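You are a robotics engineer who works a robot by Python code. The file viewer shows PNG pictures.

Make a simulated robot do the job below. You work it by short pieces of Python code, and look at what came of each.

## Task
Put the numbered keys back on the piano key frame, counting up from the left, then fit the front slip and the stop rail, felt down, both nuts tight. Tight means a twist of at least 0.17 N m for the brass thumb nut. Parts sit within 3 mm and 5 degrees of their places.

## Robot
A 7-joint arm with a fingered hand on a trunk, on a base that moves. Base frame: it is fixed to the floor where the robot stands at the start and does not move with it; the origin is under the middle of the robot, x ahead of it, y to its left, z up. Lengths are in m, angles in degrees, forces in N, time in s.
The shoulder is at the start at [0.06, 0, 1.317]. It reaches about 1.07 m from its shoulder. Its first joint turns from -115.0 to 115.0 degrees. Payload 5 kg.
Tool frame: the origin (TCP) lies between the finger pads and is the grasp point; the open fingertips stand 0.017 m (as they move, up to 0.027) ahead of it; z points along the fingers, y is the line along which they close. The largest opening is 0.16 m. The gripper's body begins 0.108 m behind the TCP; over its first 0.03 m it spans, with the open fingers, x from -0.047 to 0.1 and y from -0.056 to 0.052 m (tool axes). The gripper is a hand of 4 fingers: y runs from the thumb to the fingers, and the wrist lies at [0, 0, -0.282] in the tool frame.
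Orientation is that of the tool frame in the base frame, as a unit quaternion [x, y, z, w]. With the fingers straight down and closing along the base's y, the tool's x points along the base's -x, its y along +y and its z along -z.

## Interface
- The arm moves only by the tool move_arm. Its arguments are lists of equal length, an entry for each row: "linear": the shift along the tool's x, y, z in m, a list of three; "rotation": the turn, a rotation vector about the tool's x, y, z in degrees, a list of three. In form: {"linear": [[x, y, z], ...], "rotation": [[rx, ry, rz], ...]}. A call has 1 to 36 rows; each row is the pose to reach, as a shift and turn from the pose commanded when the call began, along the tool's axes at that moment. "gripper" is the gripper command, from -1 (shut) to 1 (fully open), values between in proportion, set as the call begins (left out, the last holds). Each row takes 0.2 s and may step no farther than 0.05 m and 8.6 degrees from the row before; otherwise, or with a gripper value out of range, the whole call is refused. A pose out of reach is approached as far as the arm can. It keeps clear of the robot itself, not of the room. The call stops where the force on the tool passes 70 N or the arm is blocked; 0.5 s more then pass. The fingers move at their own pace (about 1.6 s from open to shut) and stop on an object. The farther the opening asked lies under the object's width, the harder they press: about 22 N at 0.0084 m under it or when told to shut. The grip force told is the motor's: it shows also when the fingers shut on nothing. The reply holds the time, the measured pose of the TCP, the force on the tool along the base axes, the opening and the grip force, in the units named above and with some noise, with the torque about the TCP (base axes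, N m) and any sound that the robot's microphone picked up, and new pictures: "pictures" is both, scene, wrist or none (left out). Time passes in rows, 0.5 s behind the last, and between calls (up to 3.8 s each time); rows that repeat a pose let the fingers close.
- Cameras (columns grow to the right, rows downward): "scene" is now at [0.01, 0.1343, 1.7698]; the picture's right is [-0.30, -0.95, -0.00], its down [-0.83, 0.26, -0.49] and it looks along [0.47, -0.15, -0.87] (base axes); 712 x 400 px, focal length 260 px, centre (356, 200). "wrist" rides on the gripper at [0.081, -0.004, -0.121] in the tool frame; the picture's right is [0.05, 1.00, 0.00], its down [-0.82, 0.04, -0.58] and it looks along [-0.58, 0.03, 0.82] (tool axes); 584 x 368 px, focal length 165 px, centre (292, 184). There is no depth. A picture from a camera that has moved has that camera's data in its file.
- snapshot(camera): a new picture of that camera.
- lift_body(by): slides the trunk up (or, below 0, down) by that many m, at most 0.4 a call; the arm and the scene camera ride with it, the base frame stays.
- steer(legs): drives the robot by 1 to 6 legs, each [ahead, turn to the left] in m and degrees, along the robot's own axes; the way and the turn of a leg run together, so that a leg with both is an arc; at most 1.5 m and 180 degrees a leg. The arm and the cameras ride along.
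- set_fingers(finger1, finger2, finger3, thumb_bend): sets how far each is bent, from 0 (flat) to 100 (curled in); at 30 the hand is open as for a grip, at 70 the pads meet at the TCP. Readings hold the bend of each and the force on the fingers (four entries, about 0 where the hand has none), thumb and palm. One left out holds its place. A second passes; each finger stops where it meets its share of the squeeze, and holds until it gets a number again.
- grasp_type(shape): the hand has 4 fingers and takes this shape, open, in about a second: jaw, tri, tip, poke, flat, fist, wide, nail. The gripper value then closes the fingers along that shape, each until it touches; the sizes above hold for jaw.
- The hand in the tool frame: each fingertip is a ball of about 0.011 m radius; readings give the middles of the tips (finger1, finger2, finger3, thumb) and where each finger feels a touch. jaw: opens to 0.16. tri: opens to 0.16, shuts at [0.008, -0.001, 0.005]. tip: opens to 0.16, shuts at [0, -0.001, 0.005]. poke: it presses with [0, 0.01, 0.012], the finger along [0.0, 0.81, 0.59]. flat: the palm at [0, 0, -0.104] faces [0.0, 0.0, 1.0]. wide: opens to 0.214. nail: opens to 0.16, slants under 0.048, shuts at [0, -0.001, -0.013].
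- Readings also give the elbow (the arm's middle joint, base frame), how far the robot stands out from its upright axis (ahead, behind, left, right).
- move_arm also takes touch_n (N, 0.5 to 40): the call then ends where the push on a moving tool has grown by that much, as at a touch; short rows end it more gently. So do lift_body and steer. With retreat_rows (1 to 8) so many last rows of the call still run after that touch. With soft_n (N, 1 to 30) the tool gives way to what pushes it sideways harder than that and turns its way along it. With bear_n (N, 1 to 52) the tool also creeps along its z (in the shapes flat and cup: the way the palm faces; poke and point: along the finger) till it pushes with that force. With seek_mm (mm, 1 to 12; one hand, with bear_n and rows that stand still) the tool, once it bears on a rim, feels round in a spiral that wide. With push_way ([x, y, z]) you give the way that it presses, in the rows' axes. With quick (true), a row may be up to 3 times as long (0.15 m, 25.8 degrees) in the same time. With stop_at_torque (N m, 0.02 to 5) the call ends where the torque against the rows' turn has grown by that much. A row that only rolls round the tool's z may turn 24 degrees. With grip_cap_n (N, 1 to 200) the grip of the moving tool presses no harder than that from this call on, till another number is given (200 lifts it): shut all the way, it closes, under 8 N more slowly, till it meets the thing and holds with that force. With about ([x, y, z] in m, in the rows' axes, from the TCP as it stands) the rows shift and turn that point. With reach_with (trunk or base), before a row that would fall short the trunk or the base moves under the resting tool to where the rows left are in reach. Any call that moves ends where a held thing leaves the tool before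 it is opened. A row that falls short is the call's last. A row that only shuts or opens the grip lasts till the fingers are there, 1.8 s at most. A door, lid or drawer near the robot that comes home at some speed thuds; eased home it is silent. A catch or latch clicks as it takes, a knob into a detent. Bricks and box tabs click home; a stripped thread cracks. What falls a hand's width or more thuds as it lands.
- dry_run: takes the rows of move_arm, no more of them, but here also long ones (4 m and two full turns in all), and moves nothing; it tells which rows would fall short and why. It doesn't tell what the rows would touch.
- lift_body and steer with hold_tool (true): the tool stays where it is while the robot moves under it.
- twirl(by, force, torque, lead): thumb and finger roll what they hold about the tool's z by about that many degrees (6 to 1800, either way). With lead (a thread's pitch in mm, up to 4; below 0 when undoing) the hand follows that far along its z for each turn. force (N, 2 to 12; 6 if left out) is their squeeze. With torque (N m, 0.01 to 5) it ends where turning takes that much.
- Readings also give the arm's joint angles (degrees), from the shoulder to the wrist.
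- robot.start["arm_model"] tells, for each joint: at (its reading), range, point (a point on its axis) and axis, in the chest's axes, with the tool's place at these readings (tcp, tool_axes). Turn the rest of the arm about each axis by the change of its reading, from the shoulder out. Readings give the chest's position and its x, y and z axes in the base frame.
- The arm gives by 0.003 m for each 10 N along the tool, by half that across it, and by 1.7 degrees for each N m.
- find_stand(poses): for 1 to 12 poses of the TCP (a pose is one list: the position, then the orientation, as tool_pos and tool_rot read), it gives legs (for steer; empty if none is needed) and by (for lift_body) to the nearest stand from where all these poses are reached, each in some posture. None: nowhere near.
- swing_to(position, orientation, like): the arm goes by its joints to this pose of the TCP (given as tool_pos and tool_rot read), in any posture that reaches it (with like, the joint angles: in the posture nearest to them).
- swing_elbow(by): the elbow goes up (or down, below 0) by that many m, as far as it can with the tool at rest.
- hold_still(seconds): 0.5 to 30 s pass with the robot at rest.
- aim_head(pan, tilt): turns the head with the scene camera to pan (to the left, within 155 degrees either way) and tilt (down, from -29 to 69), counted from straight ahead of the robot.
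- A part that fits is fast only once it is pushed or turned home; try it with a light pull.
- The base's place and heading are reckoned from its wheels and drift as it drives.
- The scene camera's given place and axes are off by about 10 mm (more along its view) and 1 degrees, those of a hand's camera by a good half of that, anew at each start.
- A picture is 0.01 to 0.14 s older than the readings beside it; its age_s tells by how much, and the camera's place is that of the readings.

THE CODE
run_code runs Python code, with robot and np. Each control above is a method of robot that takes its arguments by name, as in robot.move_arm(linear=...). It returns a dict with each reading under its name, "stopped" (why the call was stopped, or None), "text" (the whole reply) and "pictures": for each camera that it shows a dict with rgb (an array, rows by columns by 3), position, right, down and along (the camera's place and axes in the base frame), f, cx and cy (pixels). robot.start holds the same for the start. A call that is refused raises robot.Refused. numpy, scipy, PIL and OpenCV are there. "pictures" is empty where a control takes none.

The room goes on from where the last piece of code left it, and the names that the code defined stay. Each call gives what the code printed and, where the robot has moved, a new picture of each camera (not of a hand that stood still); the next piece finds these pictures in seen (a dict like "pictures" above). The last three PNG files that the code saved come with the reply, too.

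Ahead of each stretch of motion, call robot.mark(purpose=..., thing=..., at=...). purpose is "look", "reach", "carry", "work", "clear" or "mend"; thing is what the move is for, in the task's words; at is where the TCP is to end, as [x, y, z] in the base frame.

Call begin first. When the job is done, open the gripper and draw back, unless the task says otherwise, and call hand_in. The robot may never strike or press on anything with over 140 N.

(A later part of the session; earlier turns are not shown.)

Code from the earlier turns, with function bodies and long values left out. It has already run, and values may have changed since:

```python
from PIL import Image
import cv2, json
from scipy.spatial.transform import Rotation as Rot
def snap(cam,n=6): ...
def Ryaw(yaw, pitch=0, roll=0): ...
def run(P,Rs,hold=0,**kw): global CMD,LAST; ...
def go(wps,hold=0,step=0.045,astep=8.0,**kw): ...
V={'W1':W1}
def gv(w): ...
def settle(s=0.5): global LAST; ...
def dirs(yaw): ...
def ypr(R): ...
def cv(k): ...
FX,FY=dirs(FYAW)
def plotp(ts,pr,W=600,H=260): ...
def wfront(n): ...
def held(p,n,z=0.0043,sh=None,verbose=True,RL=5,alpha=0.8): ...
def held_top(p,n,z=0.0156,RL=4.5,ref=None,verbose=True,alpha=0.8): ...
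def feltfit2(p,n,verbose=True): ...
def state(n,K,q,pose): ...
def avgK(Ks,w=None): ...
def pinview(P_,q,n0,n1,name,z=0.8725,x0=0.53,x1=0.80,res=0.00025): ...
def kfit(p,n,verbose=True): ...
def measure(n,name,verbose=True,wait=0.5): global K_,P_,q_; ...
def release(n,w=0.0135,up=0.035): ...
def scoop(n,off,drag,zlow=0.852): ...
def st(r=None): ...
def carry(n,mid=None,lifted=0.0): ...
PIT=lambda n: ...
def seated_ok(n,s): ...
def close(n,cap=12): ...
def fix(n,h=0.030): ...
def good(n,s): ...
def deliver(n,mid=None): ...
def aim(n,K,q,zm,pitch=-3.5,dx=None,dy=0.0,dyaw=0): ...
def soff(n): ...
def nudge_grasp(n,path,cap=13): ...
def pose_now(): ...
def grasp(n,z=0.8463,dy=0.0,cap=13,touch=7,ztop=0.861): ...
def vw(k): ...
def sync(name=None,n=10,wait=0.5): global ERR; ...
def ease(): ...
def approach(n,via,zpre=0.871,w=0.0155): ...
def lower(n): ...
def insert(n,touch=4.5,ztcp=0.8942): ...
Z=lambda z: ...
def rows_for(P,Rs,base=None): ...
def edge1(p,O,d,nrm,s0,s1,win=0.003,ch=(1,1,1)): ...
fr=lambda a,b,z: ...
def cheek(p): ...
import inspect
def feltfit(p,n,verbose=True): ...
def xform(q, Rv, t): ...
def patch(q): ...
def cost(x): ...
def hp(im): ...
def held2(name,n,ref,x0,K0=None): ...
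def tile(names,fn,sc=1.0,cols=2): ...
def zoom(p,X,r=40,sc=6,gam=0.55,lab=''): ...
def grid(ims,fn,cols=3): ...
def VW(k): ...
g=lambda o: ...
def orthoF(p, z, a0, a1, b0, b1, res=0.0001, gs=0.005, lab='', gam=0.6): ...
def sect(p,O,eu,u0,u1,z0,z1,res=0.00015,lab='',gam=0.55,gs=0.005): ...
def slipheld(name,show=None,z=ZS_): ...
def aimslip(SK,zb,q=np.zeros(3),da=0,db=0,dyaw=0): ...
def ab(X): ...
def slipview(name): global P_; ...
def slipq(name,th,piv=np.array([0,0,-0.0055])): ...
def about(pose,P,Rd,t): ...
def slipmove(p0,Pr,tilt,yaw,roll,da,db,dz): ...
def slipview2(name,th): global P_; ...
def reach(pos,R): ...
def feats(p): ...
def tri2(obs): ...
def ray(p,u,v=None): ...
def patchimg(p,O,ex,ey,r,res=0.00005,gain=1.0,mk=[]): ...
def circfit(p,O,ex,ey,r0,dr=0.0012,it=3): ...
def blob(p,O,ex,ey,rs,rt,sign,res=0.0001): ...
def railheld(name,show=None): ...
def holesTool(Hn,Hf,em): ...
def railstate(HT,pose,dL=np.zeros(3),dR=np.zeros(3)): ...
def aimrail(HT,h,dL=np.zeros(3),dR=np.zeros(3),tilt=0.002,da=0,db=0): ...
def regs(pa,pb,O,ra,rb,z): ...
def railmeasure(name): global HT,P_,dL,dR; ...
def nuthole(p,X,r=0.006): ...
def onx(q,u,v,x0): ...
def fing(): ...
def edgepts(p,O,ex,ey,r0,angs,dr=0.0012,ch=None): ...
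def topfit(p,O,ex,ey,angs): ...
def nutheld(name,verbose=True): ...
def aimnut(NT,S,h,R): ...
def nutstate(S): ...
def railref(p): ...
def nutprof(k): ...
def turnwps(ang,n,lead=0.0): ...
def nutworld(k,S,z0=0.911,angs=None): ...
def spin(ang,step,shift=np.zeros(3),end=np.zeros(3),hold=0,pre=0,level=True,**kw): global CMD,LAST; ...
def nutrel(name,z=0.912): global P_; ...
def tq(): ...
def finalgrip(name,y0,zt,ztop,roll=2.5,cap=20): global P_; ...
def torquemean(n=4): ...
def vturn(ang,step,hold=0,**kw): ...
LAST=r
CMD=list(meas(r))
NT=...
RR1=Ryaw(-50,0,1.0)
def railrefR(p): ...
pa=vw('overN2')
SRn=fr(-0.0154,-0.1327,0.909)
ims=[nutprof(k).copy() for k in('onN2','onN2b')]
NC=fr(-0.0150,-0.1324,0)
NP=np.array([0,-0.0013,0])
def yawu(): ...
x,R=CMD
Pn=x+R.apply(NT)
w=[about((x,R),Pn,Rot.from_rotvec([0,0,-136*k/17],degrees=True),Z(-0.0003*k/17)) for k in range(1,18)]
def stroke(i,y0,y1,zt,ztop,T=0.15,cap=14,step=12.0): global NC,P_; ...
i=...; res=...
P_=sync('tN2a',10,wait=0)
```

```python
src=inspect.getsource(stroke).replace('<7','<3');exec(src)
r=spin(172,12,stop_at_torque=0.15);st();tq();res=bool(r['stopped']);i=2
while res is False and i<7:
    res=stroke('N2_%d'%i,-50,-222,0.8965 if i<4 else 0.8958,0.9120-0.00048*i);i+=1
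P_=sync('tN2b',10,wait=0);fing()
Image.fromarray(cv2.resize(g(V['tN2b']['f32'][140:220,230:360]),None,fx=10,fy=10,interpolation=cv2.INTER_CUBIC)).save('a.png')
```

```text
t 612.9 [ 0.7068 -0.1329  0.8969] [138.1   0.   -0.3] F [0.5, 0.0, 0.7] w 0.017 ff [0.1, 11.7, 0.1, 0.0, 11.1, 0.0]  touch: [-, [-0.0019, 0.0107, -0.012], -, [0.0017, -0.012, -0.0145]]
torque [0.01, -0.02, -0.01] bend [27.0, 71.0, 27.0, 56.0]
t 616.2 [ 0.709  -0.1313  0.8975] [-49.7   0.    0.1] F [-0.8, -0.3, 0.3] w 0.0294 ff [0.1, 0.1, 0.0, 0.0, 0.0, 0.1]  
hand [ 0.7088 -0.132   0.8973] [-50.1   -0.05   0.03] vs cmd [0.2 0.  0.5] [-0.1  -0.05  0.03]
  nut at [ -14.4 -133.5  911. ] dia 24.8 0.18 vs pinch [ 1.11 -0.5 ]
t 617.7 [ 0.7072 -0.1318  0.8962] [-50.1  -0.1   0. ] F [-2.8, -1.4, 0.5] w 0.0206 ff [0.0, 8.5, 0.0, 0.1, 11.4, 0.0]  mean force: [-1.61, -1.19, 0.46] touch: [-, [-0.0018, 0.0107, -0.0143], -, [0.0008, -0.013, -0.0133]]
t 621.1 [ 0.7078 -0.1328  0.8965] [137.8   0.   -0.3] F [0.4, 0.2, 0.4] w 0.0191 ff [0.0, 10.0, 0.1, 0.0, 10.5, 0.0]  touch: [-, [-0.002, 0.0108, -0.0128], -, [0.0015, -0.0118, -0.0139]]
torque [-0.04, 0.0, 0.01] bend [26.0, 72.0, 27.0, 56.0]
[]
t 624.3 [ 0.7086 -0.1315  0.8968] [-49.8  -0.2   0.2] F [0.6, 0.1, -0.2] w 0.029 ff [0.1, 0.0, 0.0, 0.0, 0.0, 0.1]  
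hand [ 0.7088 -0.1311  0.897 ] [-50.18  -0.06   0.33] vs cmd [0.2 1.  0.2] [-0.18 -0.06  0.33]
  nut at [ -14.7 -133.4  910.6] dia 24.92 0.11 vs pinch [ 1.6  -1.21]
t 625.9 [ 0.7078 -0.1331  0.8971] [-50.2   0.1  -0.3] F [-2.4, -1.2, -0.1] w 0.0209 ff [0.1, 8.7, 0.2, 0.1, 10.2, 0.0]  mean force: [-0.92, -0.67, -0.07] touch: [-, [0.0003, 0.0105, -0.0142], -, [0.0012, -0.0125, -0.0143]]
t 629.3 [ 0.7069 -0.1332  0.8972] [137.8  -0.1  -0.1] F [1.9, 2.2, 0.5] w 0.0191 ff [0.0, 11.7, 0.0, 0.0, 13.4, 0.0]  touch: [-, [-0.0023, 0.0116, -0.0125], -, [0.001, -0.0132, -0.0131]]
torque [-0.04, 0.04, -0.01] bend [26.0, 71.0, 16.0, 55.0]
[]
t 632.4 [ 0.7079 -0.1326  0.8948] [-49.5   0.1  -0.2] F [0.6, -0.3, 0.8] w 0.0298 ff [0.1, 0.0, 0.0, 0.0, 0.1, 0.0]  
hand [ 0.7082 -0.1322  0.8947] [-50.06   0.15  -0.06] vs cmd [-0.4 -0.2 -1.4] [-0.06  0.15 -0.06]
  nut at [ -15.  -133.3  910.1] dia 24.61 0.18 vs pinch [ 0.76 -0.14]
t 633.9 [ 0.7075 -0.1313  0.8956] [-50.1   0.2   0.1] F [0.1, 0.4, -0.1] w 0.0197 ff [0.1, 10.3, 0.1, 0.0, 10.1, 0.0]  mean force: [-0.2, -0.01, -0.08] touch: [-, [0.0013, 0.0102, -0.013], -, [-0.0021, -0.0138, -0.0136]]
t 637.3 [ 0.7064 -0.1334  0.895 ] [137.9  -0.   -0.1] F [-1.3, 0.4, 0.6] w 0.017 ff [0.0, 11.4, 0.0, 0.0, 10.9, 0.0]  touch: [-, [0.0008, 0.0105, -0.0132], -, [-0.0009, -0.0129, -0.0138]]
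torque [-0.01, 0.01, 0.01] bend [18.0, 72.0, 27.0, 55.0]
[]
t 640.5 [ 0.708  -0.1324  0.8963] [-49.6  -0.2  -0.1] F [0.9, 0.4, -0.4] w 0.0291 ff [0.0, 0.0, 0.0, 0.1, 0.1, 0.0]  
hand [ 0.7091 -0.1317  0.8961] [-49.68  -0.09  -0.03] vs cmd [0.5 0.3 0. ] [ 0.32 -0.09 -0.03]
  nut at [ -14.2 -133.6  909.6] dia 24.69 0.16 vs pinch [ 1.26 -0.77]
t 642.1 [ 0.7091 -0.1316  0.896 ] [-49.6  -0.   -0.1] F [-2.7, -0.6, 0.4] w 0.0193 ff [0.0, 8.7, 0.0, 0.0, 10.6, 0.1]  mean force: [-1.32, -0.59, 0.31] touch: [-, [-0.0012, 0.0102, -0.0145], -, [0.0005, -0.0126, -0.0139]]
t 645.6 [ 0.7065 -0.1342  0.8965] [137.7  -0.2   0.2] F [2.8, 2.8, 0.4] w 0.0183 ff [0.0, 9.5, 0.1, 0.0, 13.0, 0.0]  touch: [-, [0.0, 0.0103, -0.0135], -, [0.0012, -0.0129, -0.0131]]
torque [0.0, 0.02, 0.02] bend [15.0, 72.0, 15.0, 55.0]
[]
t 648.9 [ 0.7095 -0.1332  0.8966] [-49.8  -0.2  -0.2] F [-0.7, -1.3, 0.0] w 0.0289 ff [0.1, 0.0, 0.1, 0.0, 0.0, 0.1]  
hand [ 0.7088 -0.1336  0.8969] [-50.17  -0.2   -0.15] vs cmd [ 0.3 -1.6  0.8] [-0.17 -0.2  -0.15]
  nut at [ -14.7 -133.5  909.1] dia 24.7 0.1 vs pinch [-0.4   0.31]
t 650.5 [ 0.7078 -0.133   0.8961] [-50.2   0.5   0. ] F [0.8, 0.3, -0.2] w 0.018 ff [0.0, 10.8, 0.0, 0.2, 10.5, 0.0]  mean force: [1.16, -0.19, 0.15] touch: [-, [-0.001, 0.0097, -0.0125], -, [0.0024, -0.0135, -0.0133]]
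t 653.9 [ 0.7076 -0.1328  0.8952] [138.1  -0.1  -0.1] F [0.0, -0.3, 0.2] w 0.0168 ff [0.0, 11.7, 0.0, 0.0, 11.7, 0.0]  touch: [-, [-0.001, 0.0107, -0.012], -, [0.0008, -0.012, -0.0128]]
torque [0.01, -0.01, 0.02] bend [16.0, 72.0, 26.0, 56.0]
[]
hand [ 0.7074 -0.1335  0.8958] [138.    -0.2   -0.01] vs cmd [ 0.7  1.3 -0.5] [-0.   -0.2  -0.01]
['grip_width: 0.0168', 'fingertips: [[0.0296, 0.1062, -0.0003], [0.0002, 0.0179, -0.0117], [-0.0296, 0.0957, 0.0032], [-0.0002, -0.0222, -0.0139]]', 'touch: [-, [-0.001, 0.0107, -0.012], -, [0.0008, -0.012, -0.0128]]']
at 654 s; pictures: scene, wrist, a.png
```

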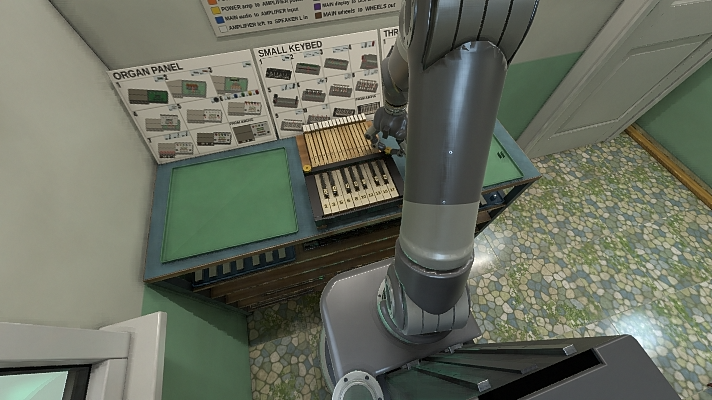

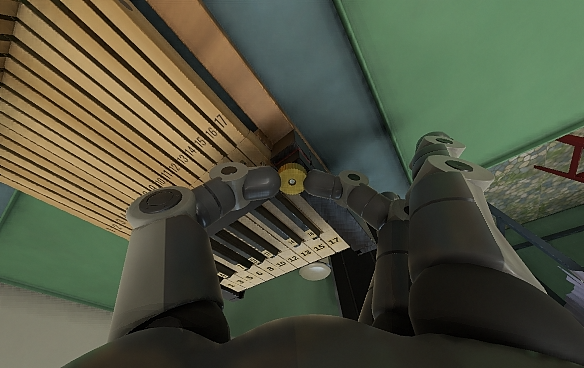

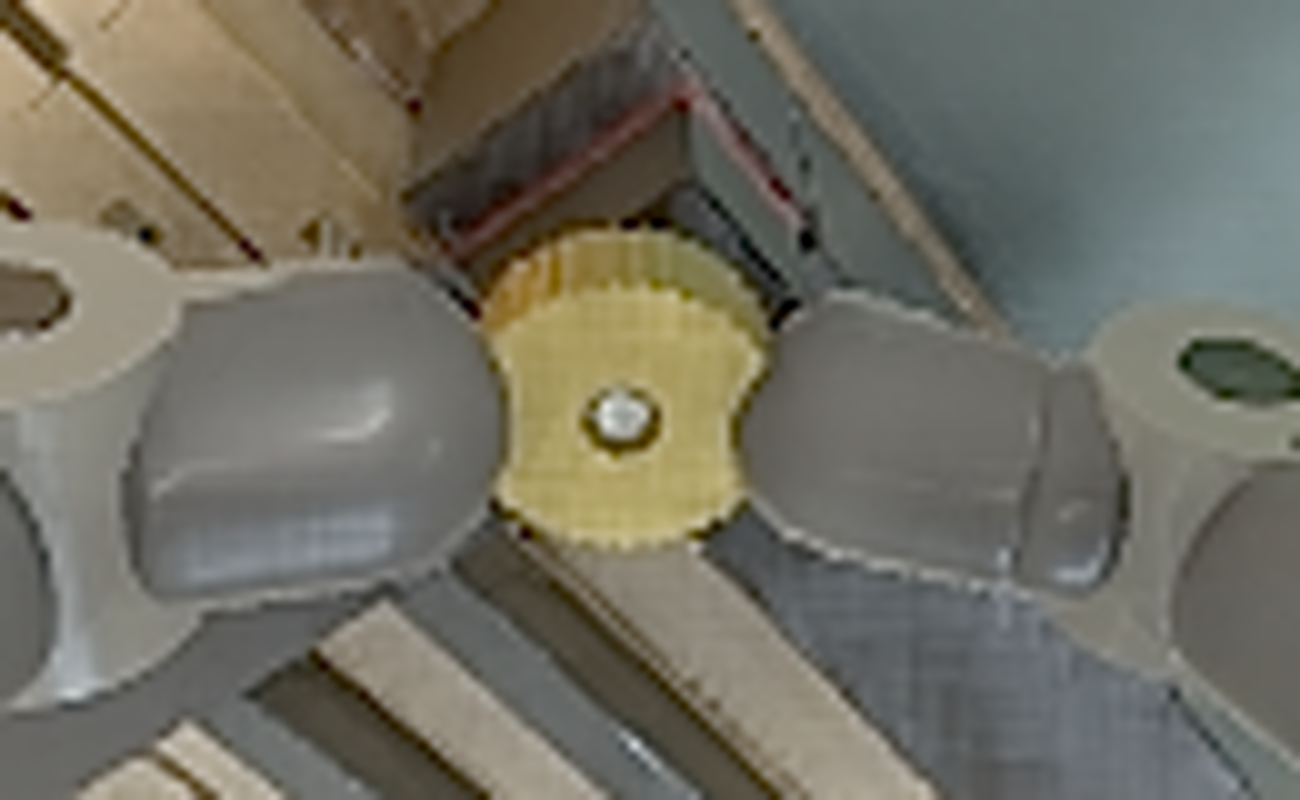

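```python
res=False;i=7
while res is False and i<10:
    res=stroke('N2_%d'%i,-50,-222,0.8953,0.9086,step=7.0,T=0.17);i+=1
P_=sync('tN2c',10,wait=0);fing()
Image.fromarray(cv2.resize(g(V['tN2c']['f32'][140:220,230:360]),None,fx=10,fy=10,interpolation=cv2.INTER_CUBIC)).save('a.png')
```

```text
t 656.3 [ 0.7074 -0.1328  0.8963] [-49.5  -0.2   0.2] F [-0.3, -1.1, -1.4] w 0.0296 ff [0.0, 0.1, 0.1, 0.0, 0.1, 0.1]  
hand [ 0.7083 -0.1334  0.8958] [-50.07  -0.22   0.03] vs cmd [-0.3 -1.4  0.2] [-0.07 -0.22  0.03]
  nut at [ -14.9 -133.5  908.6] dia 24.7 0.13 vs pinch [-0.02  0.44]
t 657.8 [ 0.7091 -0.1313  0.8952] [-49.9   0.3  -0.2] F [-1.2, -0.6, 0.5] w 0.0195 ff [0.0, 8.7, 0.0, 0.1, 9.0, 0.0]  mean force: [-0.27, -1.16, 0.13] touch: [-, [-0.0017, 0.0102, -0.0128], -, [0.0018, -0.0144, -0.0126]]
t 663.1 [ 0.7055 -0.1338  0.8965] [138.4  -0.4   0. ] F [-0.1, -1.8, -0.7] w 0.0165 ff [0.0, 14.5, 0.0, 0.1, 13.0, 0.0]  touch: [-, [-0.0013, 0.0098, -0.012], -, [0.0019, -0.0128, -0.0127]]
torque [-0.02, -0.05, 0.21] bend [27.0, 72.0, 27.0, 55.0]
[]
t 666.4 [ 0.7089 -0.1309  0.8957] [-49.4   0.4   0.2] F [0.5, -0.5, -0.5] w 0.029 ff [0.0, 0.1, 0.0, 0.0, 0.0, 0.0]  
hand [ 0.7087 -0.1314  0.8957] [-49.86   0.35   0.14] vs cmd [0.2 0.6 0.1] [0.14 0.35 0.14]
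  nut at [ -14.6 -133.1  908.6] dia 24.79 0.16 vs pinch [ 1.13 -0.63]
t 668.0 [ 0.7071 -0.1332  0.8939] [-49.9   0.2  -0.4] F [-1.7, 0.5, 0.5] w 0.0203 ff [0.0, 9.4, 0.1, 0.0, 10.2, 0.0]  mean force: [-1.01, -0.29, 0.03] touch: [-, [-0.0025, 0.0106, -0.0129], -, [0.0003, -0.0128, -0.0131]]
t 670.4 [ 0.7074 -0.1327  0.896 ] [-100.1   -0.2   -0.1] F [0.1, -0.3, 0.4] w 0.0178 ff [0.0, 15.1, 0.0, 0.0, 13.1, 0.0] STOP stopped in row 8: the torque grew by the amount asked; the c touch: [-, [-0.0011, 0.011, -0.0108], -, [0.0013, -0.0118, -0.0123]]
torque [0.02, 0.03, 0.17] bend [22.0, 72.0, 27.0, 56.0]
[]
hand [ 0.7078 -0.1329  0.8959] [-100.11   -0.19   -0.1 ] vs cmd [ 0.4 -0.2 -0.1] [-0.04  0.06 -0.04]
['grip_width: 0.0178', 'fingertips: [[0.0296, 0.0998, 0.0033], [-0.0007, 0.0192, -0.0132], [-0.0301, 0.0952, 0.005], [-0.0002, -0.0211, -0.0151]]', 'touch: [-, [-0.0011, 0.011, -0.0108], -, [0.0013, -0.0118, -0.0123]]', 'stopped in row 8: the torque grew by the amount asked; the commanded pose is now the measured one']
at 670 s; pictures: scene, wrist, a.png
```

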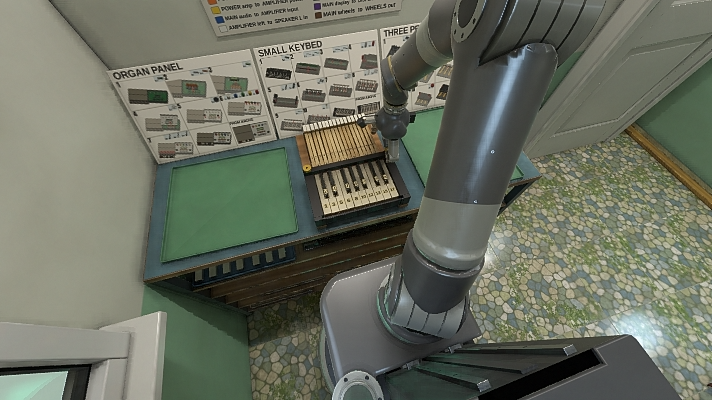

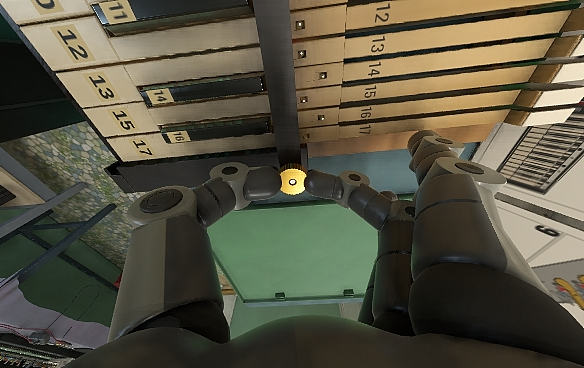

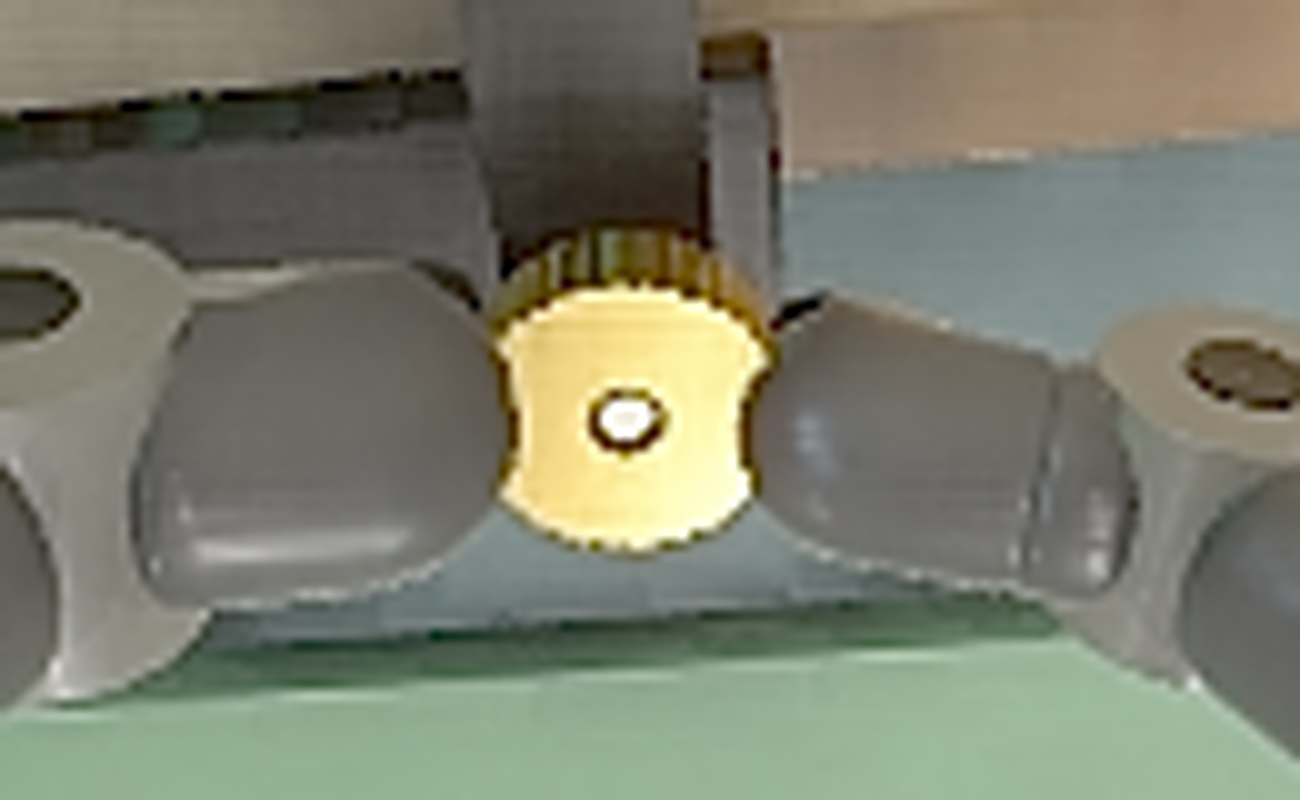

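```python
NC=fr(-0.0147,-0.1330,0)
ok=finalgrip('fgN2',-80,0.8930,0.9084)
if ok:
    if min(LAST['finger forces'][1],LAST['finger forces'][4])<17: settle();st();fing();tq()
    r=vturn(13,2.0,hold=1,stop_at_torque=0.28);fing()
    r=robot.hold_still(seconds=0.5);LAST=r;st();tq();print([l for l in r['text'].split('\n') if 'sound' in l or 'heard' in l])
```

```text
t 671.8 [ 0.711  -0.132   0.8938] [-80.3  -0.1   2.5] F [-0.8, 0.6, -0.2] w 0.0305 ff [0.0, 0.0, 0.1, 0.0, 0.0, 0.0]  
hand [ 0.711  -0.1319  0.8938] [-80.3   -0.15   2.54] vs cmd [0.8 1.1 0.8] [-0.3  -0.15  0.04]
nut at [ -14.4 -133.6  908.4] dia 24.92 0.12 vs pinch [ 1.71 -0.77]
t 673.6 [ 0.7095 -0.1326  0.8928] [-80.5  -0.    2.4] F [0.0, 0.0, -0.1] w 0.0182 ff [0.0, 15.6, 0.0, 0.0, 15.4, 0.0]  mean force: [0.32, -0.11, 0.13] touch: [-, [0.0013, 0.0097, -0.0125], -, [-0.0023, -0.0127, -0.0141]]
['mean force: [0.32, -0.11, 0.13]', 'grip_width: 0.0182', 'fingertips: [[0.0299, 0.1108, -0.0042], [-0.0002, 0.0183, -0.0127], [-0.0299, 0.1081, -0.0008], [-0.0008, -0.022, -0.0152]]', 'touch: [-, [0.0013, 0.0097, -0.0125], -, [-0.0023, -0.0127, -0.0141]]']
torque [0.01, -0.04, -0.1] bend [12.0, 72.0, 15.0, 55.0]
t 674.1 [ 0.7095 -0.1326  0.8929] [-80.4  -0.1   2.5] F [0.7, 0.1, -0.1] w 0.0179 ff [0.0, 15.7, 0.0, 0.1, 15.6, 0.0]  mean force: [0.27, 0.52, -0.05] touch: [-, [0.001, 0.0096, -0.0125], -, [-0.0022, -0.0129, -0.014]]
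['mean force: [0.27, 0.52, -0.05]', 'grip_width: 0.0179', 'fingertips: [[0.0306, 0.1058, -0.0003], [-0.0002, 0.0183, -0.0127], [-0.0299, 0.108, -0.0017], [-0.0008, -0.022, -0.0152]]', 'touch: [-, [0.001, 0.0096, -0.0125], -, [-0.0022, -0.0129, -0.014]]']
torque [0.03, 0.0, -0.08] bend [17.0, 72.0, 16.0, 55.0]
t 675.9 [ 0.7081 -0.1346  0.8923] [-92.8   0.1   2.5] F [-3.6, -1.0, 0.5] w 0.0175 ff [0.0, 15.2, 0.1, 0.0, 19.1, 0.0]  touch: [-, [0.0, 0.0101, -0.0131], -, [0.0009, -0.0128, -0.0149]]
torque [-0.05, -0.05, 0.14] bend [17.0, 72.0, 22.0, 55.0]
['grip_width: 0.0175', 'fingertips: [[0.0306, 0.1058, -0.0003], [0.0, 0.0166, -0.013], [-0.0305, 0.1008, 0.0015], [-0.0008, -0.022, -0.0152]]', 'touch: [-, [0.0, 0.0101, -0.0131], -, [0.0009, -0.0128, -0.0149]]']
t 676.4 [ 0.7081 -0.1346  0.8923] [-92.8   0.1   2.5] F [-3.7, -0.1, -0.4] w 0.0175 ff [0.0, 15.4, 0.1, 0.0, 18.8, 0.0]  mean force: [-3.25, -0.67, -0.46] touch: [-, [-0.0004, 0.0103, -0.0123], -, [0.0015, -0.0135, -0.015]]
torque [0.01, -0.02, 0.17] bend [16.0, 72.0, 22.0, 55.0]
[]
at 676 s; pictures: scene, wrist
```

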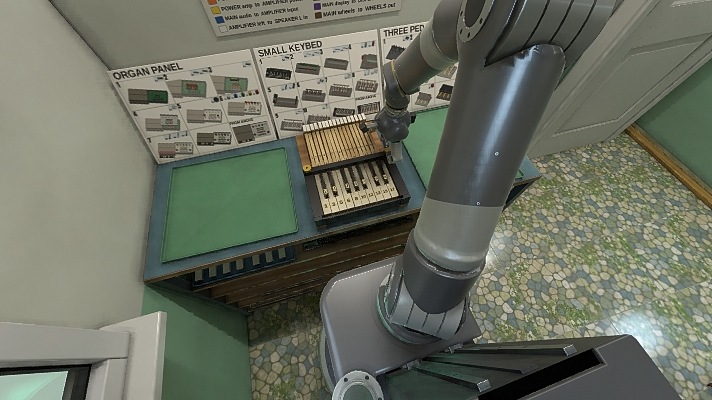

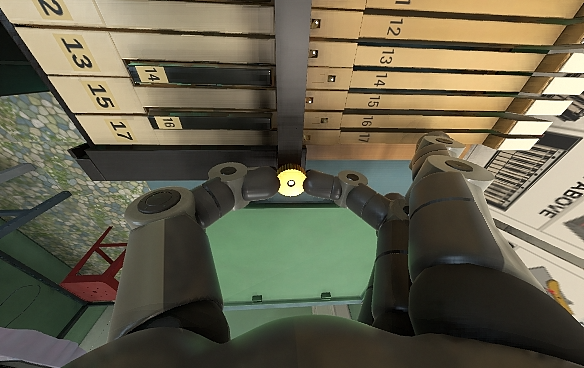

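```python
r=vturn(9,1.5,hold=1,stop_at_torque=0.15);fing()
r=robot.hold_still(seconds=0.5);LAST=r;st();tq();print([l for l in r['text'].split('\n') if 'sound' in l or 'heard' in l])
```

```text
t 678.3 [ 0.7079 -0.1345  0.8922] [-101.4    0.3    2.7] F [-1.8, -2.6, 0.3] w 0.0177 ff [0.1, 18.8, 0.1, 0.1, 20.1, 0.0]  touch: [-, [-0.0009, 0.0095, -0.013], -, [0.0025, -0.0128, -0.0147]]
torque [0.05, 0.0, 0.21] bend [16.0, 72.0, 22.0, 55.0]
['grip_width: 0.0177', 'fingertips: [[0.031, 0.1064, 0.0001], [0.0, 0.0166, -0.013], [-0.0305, 0.1008, 0.0015], [-0.0008, -0.022, -0.0152]]', 'touch: [-, [-0.0009, 0.0095, -0.013], -, [0.0025, -0.0128, -0.0147]]']
t 678.8 [ 0.7079 -0.1345  0.8922] [-101.4    0.3    2.7] F [-1.3, -1.3, 0.8] w 0.0177 ff [0.0, 18.8, 0.0, 0.0, 20.1, 0.0]  mean force: [-1.52, -2.34, 0.3] touch: [-, [-0.0015, 0.0098, -0.0129], -, [0.0017, -0.0127, -0.0136]]
torque [0.03, -0.04, 0.25] bend [16.0, 72.0, 22.0, 55.0]
[]
at 679 s; pictures: scene, wrist
```

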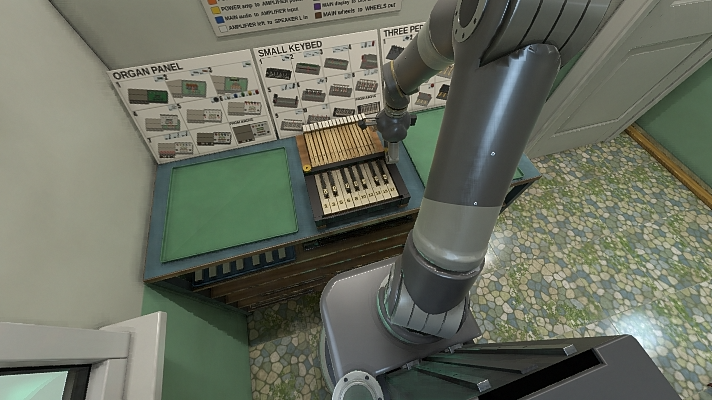

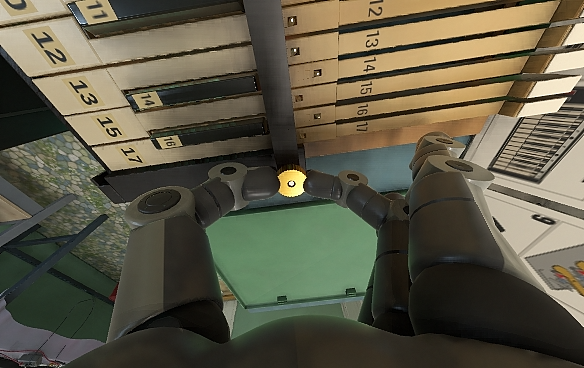

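```python
r=vturn(4.5,1.5,hold=1,stop_at_torque=0.12);fing()
r=robot.hold_still(seconds=0.5);LAST=r;st();tq();print([l for l in r['text'].split('\n') if 'sound' in l or 'heard' in l])
```

```text
t 680.2 [ 0.7077 -0.1346  0.8923] [-105.3    0.     2.5] F [-0.4, 0.1, 0.3] w 0.0177 ff [0.1, 19.7, 0.0, 0.0, 19.9, 0.0] STOP stopped in row 4: the torque grew by the amount asked; the c touch: [-, [-0.0015, 0.0103, -0.0127], -, [0.0022, -0.0127, -0.0116]]
torque [0.01, 0.01, 0.32] bend [16.0, 72.0, 22.0, 55.0]
['grip_width: 0.0177', 'fingertips: [[0.031, 0.1064, 0.0001], [0.0, 0.0166, -0.013], [-0.0305, 0.1008, 0.0015], [0.0002, -0.0233, -0.0147]]', 'touch: [-, [-0.0015, 0.0103, -0.0127], -, [0.0022, -0.0127, -0.0116]]', 'stopped in row 4: the torque grew by the amount asked; the commanded pose is now the measured one']
t 680.7 [ 0.7077 -0.1346  0.8923] [-105.3    0.     2.5] F [0.3, 0.0, 0.6] w 0.0177 ff [0.1, 19.8, 0.0, 0.0, 19.8, 0.0]  mean force: [0.08, -0.17, 0.36] touch: [-, [-0.0016, 0.0095, -0.0131], -, [0.0032, -0.013, -0.0117]]
torque [-0.03, 0.06, 0.31] bend [16.0, 72.0, 22.0, 55.0]
[]
at 681 s; pictures: scene, wrist
```

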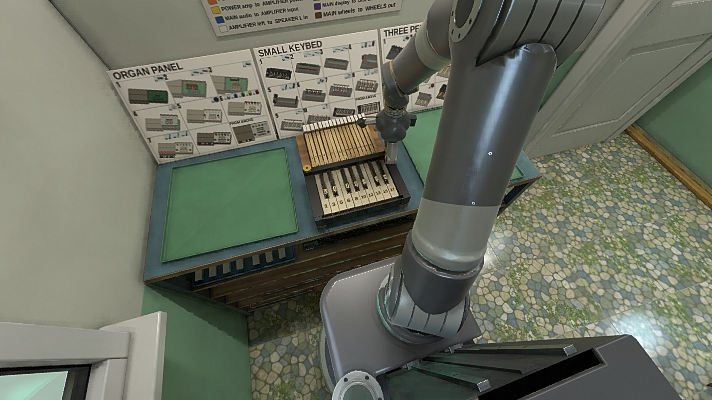

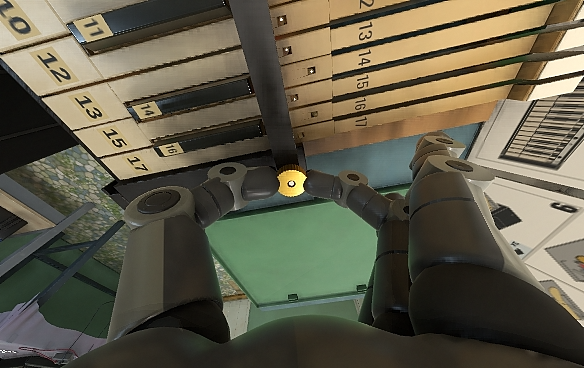

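```python
x,R=CMD;x=x.copy();E=np.array([0.56,-0.17,1.04])
robot.mark(purpose='clear',thing='second brass thumb nut',at=[float(v) for v in E])
go([(x,R)],gripper=gv(0.036));st()
if max(LAST['finger forces'])<1:
    go([(x+Z(0.012),R,0.006),(x+Z(0.045),Ryaw(-100,0,1),0.017)])
    go([((0.68,-0.145,0.99),Ryaw(-80,0,0)),(E,Ryaw(0,0,0))],gripper=1,grip_cap_n=200,astep=8.4);st()
    P_=sync('final',20)
    Image.fromarray(cv2.resize(g(V['final']['f32'][60:260,250:560]),None,fx=4.5,fy=4.5,interpolation=cv2.INTER_CUBIC)).save('a.png')
    S=snap('scene',24);Image.fromarray(g(cv2.resize(S['f32'][105:235,290:420],None,fx=8,fy=8,interpolation=cv2.INTER_CUBIC))).save('c.png')
```

```text
t 682.2 [ 0.7077 -0.1348  0.8922] [-105.8    0.     2.5] F [0.3, -0.2, 0.4] w 0.0373 ff [0.1, 0.0, 0.0, 0.1, 0.1, 0.0]  mean force: [0.09, -0.04, 0.59]
t 686.3 [ 0.561  -0.1664  1.0428] [-0.2 -0.2  0. ] F [-0.8, -0.3, 0.0] w 0.1601 ff [0.0, 0.0, 0.0, 0.0, 0.0, 0.0]  
hand [ 0.5618 -0.1678  1.0421] [-0.5  -0.12  0.02] vs cmd [1.8 2.2 2.1] [-0.5  -0.12  0.02]
at 687 s; pictures: scene, wrist, a.png, c.png
```

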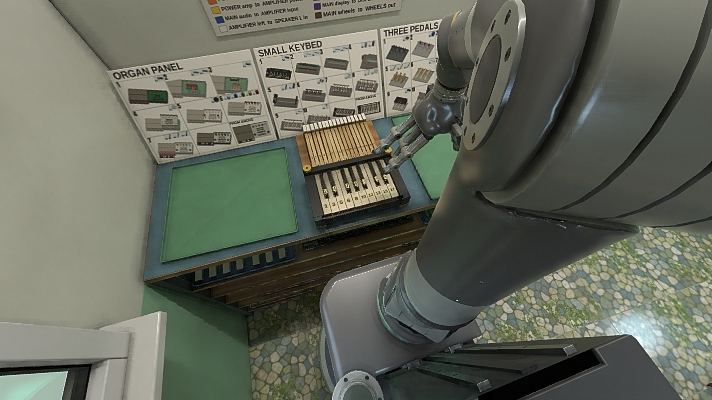

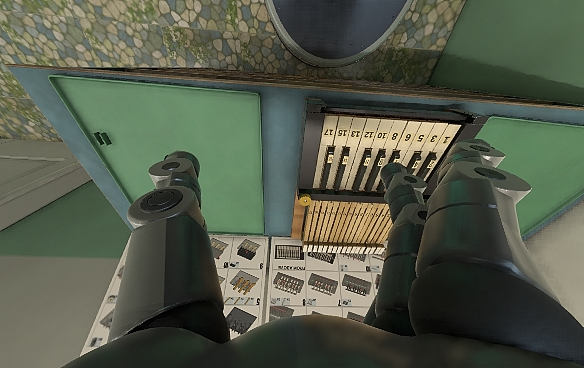

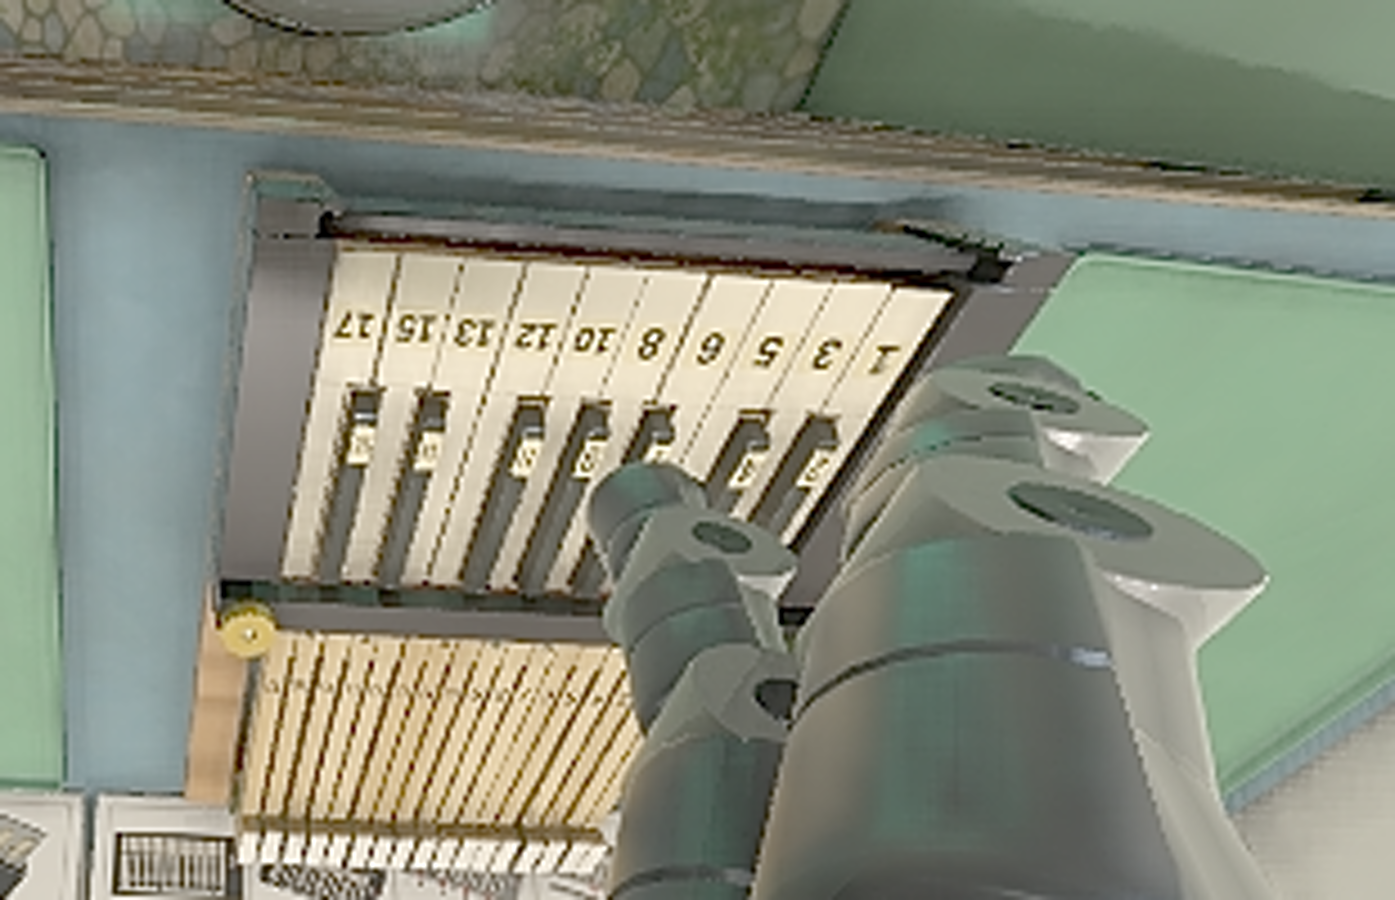

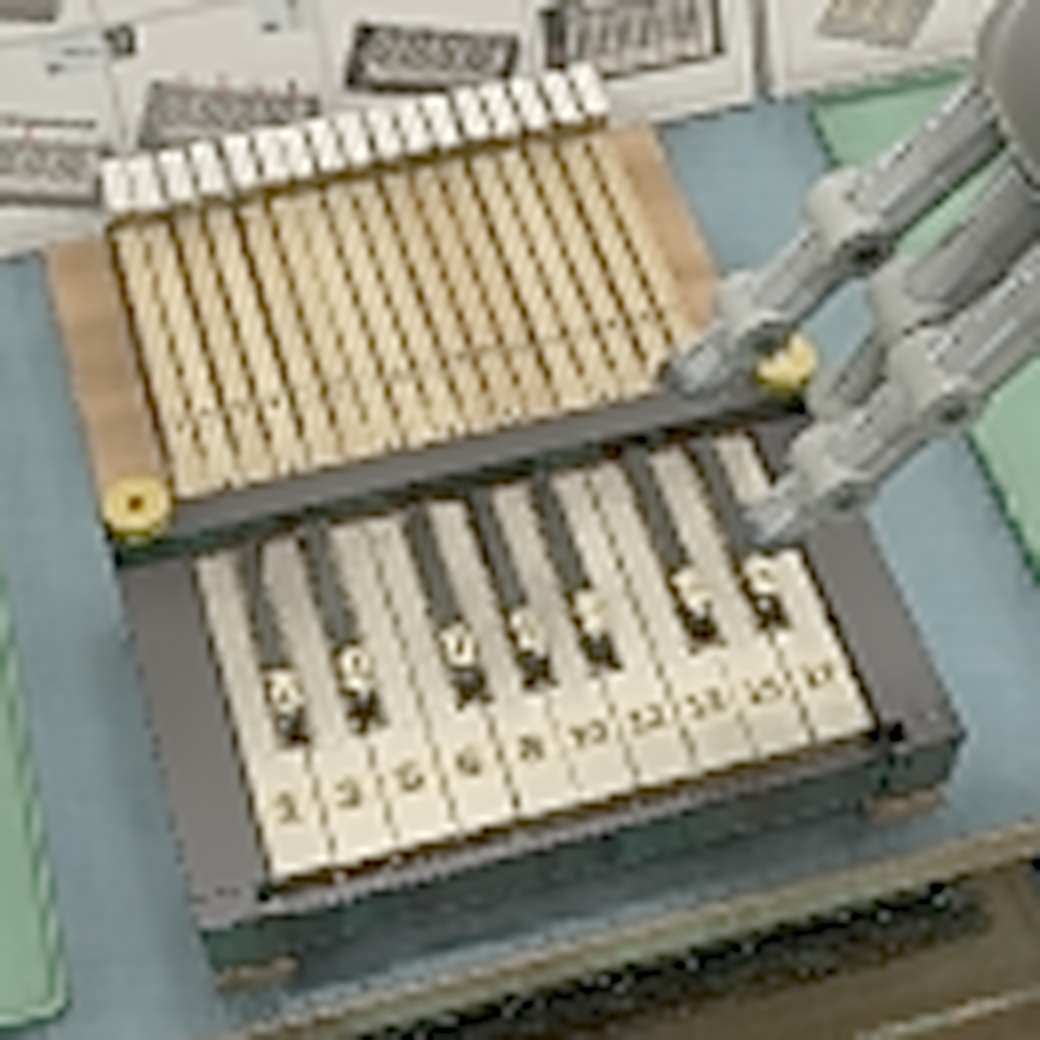

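```python
a=orthoF(P_,0.8745,-0.2,0.0,-0.16,0.16,res=0.00025,gs=0.02,gam=0.8,lab='fronts')
b=orthoF(vw('reN2_7'),0.873,-0.03,0.17,-0.16,0.16,res=0.00025,gs=0.02,gam=0.8,lab='backs')
grid([b,a],'a.png',1)
pts=[]
for bb in np.arange(-0.106,0.11,0.0236):
    pts.append(round((edge1(P_,fr(-0.1715,bb+0.0015,0.8745),FY,FX,-0.007,0.007,win=0.004)-0.1715)*1000,1))
print('white fronts (a, mm)',pts)
```

```text
white fronts (a, mm) [np.float64(-171.7), np.float64(-172.3), np.float64(-171.9), np.float64(-172.0), np.float64(-172.3), np.float64(-172.5), np.float64(-172.2), np.float64(-172.4), np.float64(-172.8), np.float64(-171.9)]
at 687 s; pictures: a.png
```

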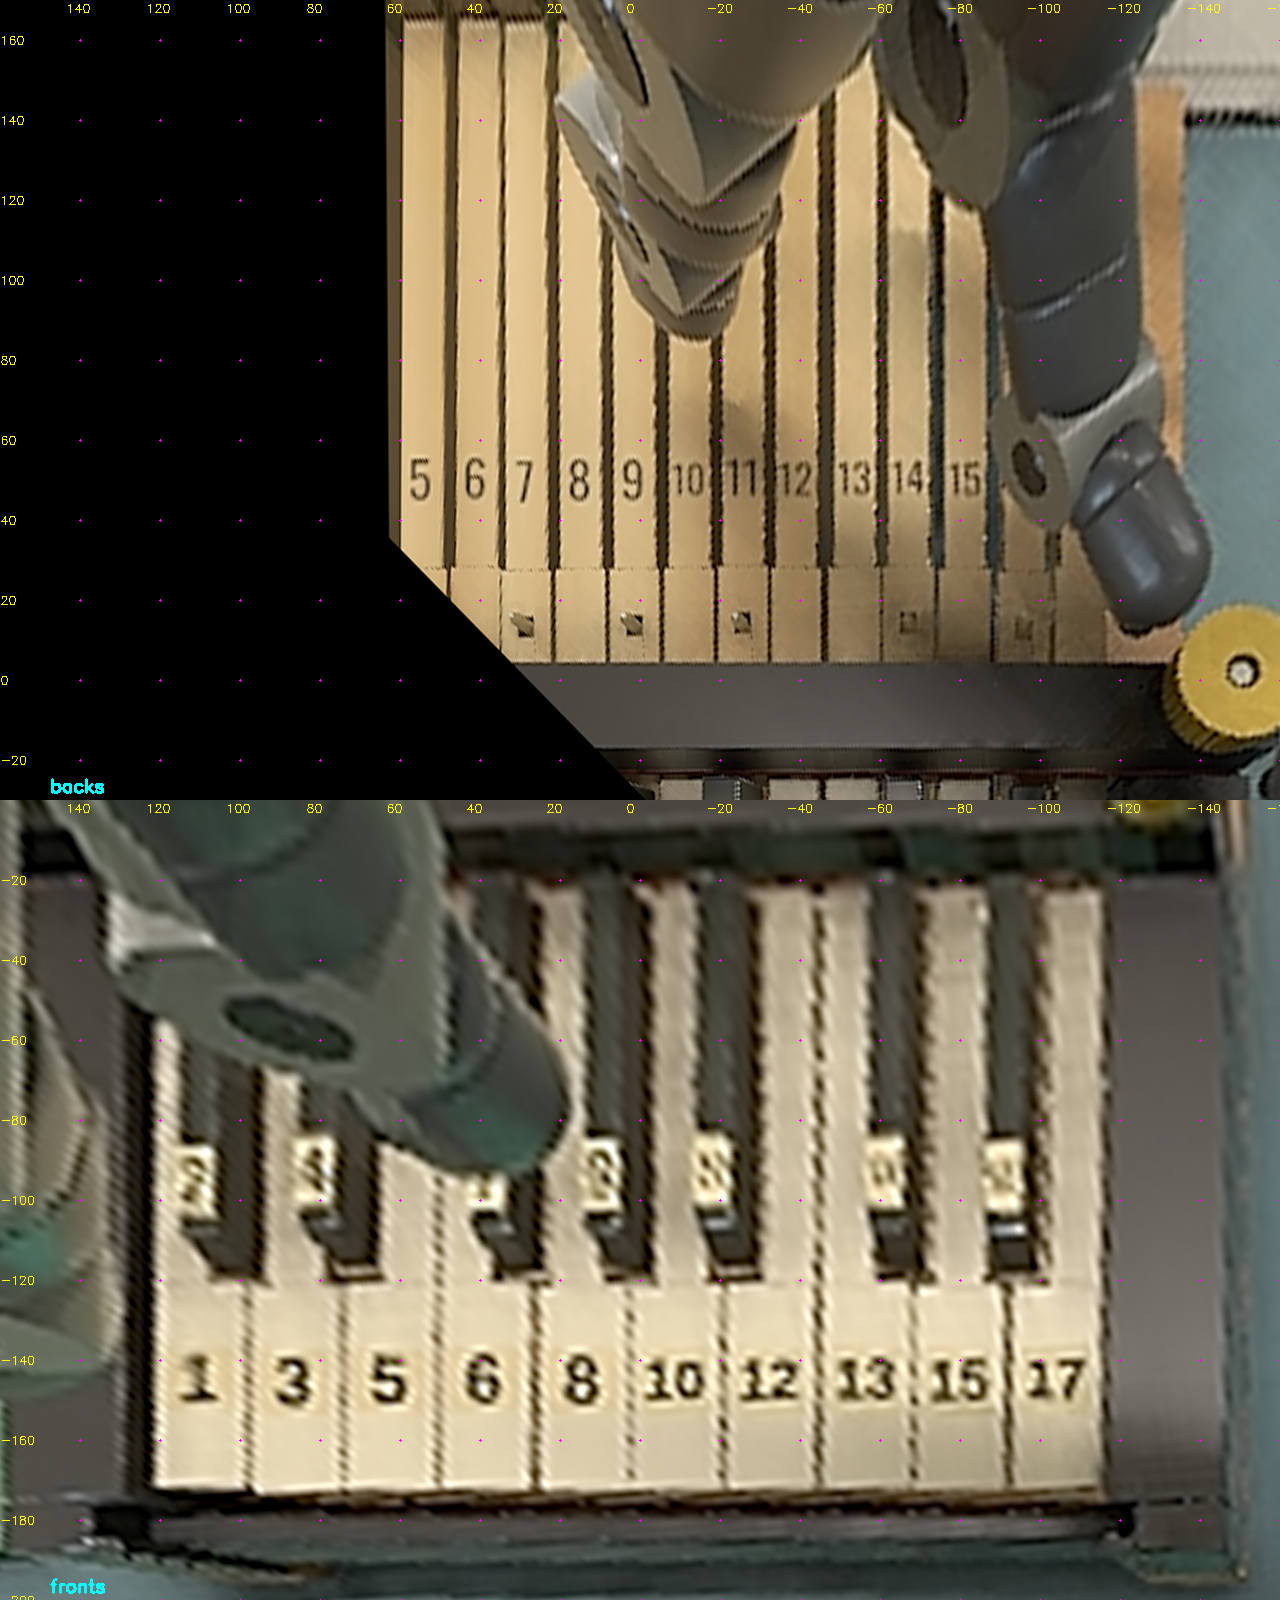

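Request:
hand_in()

```text
Handed in.
```

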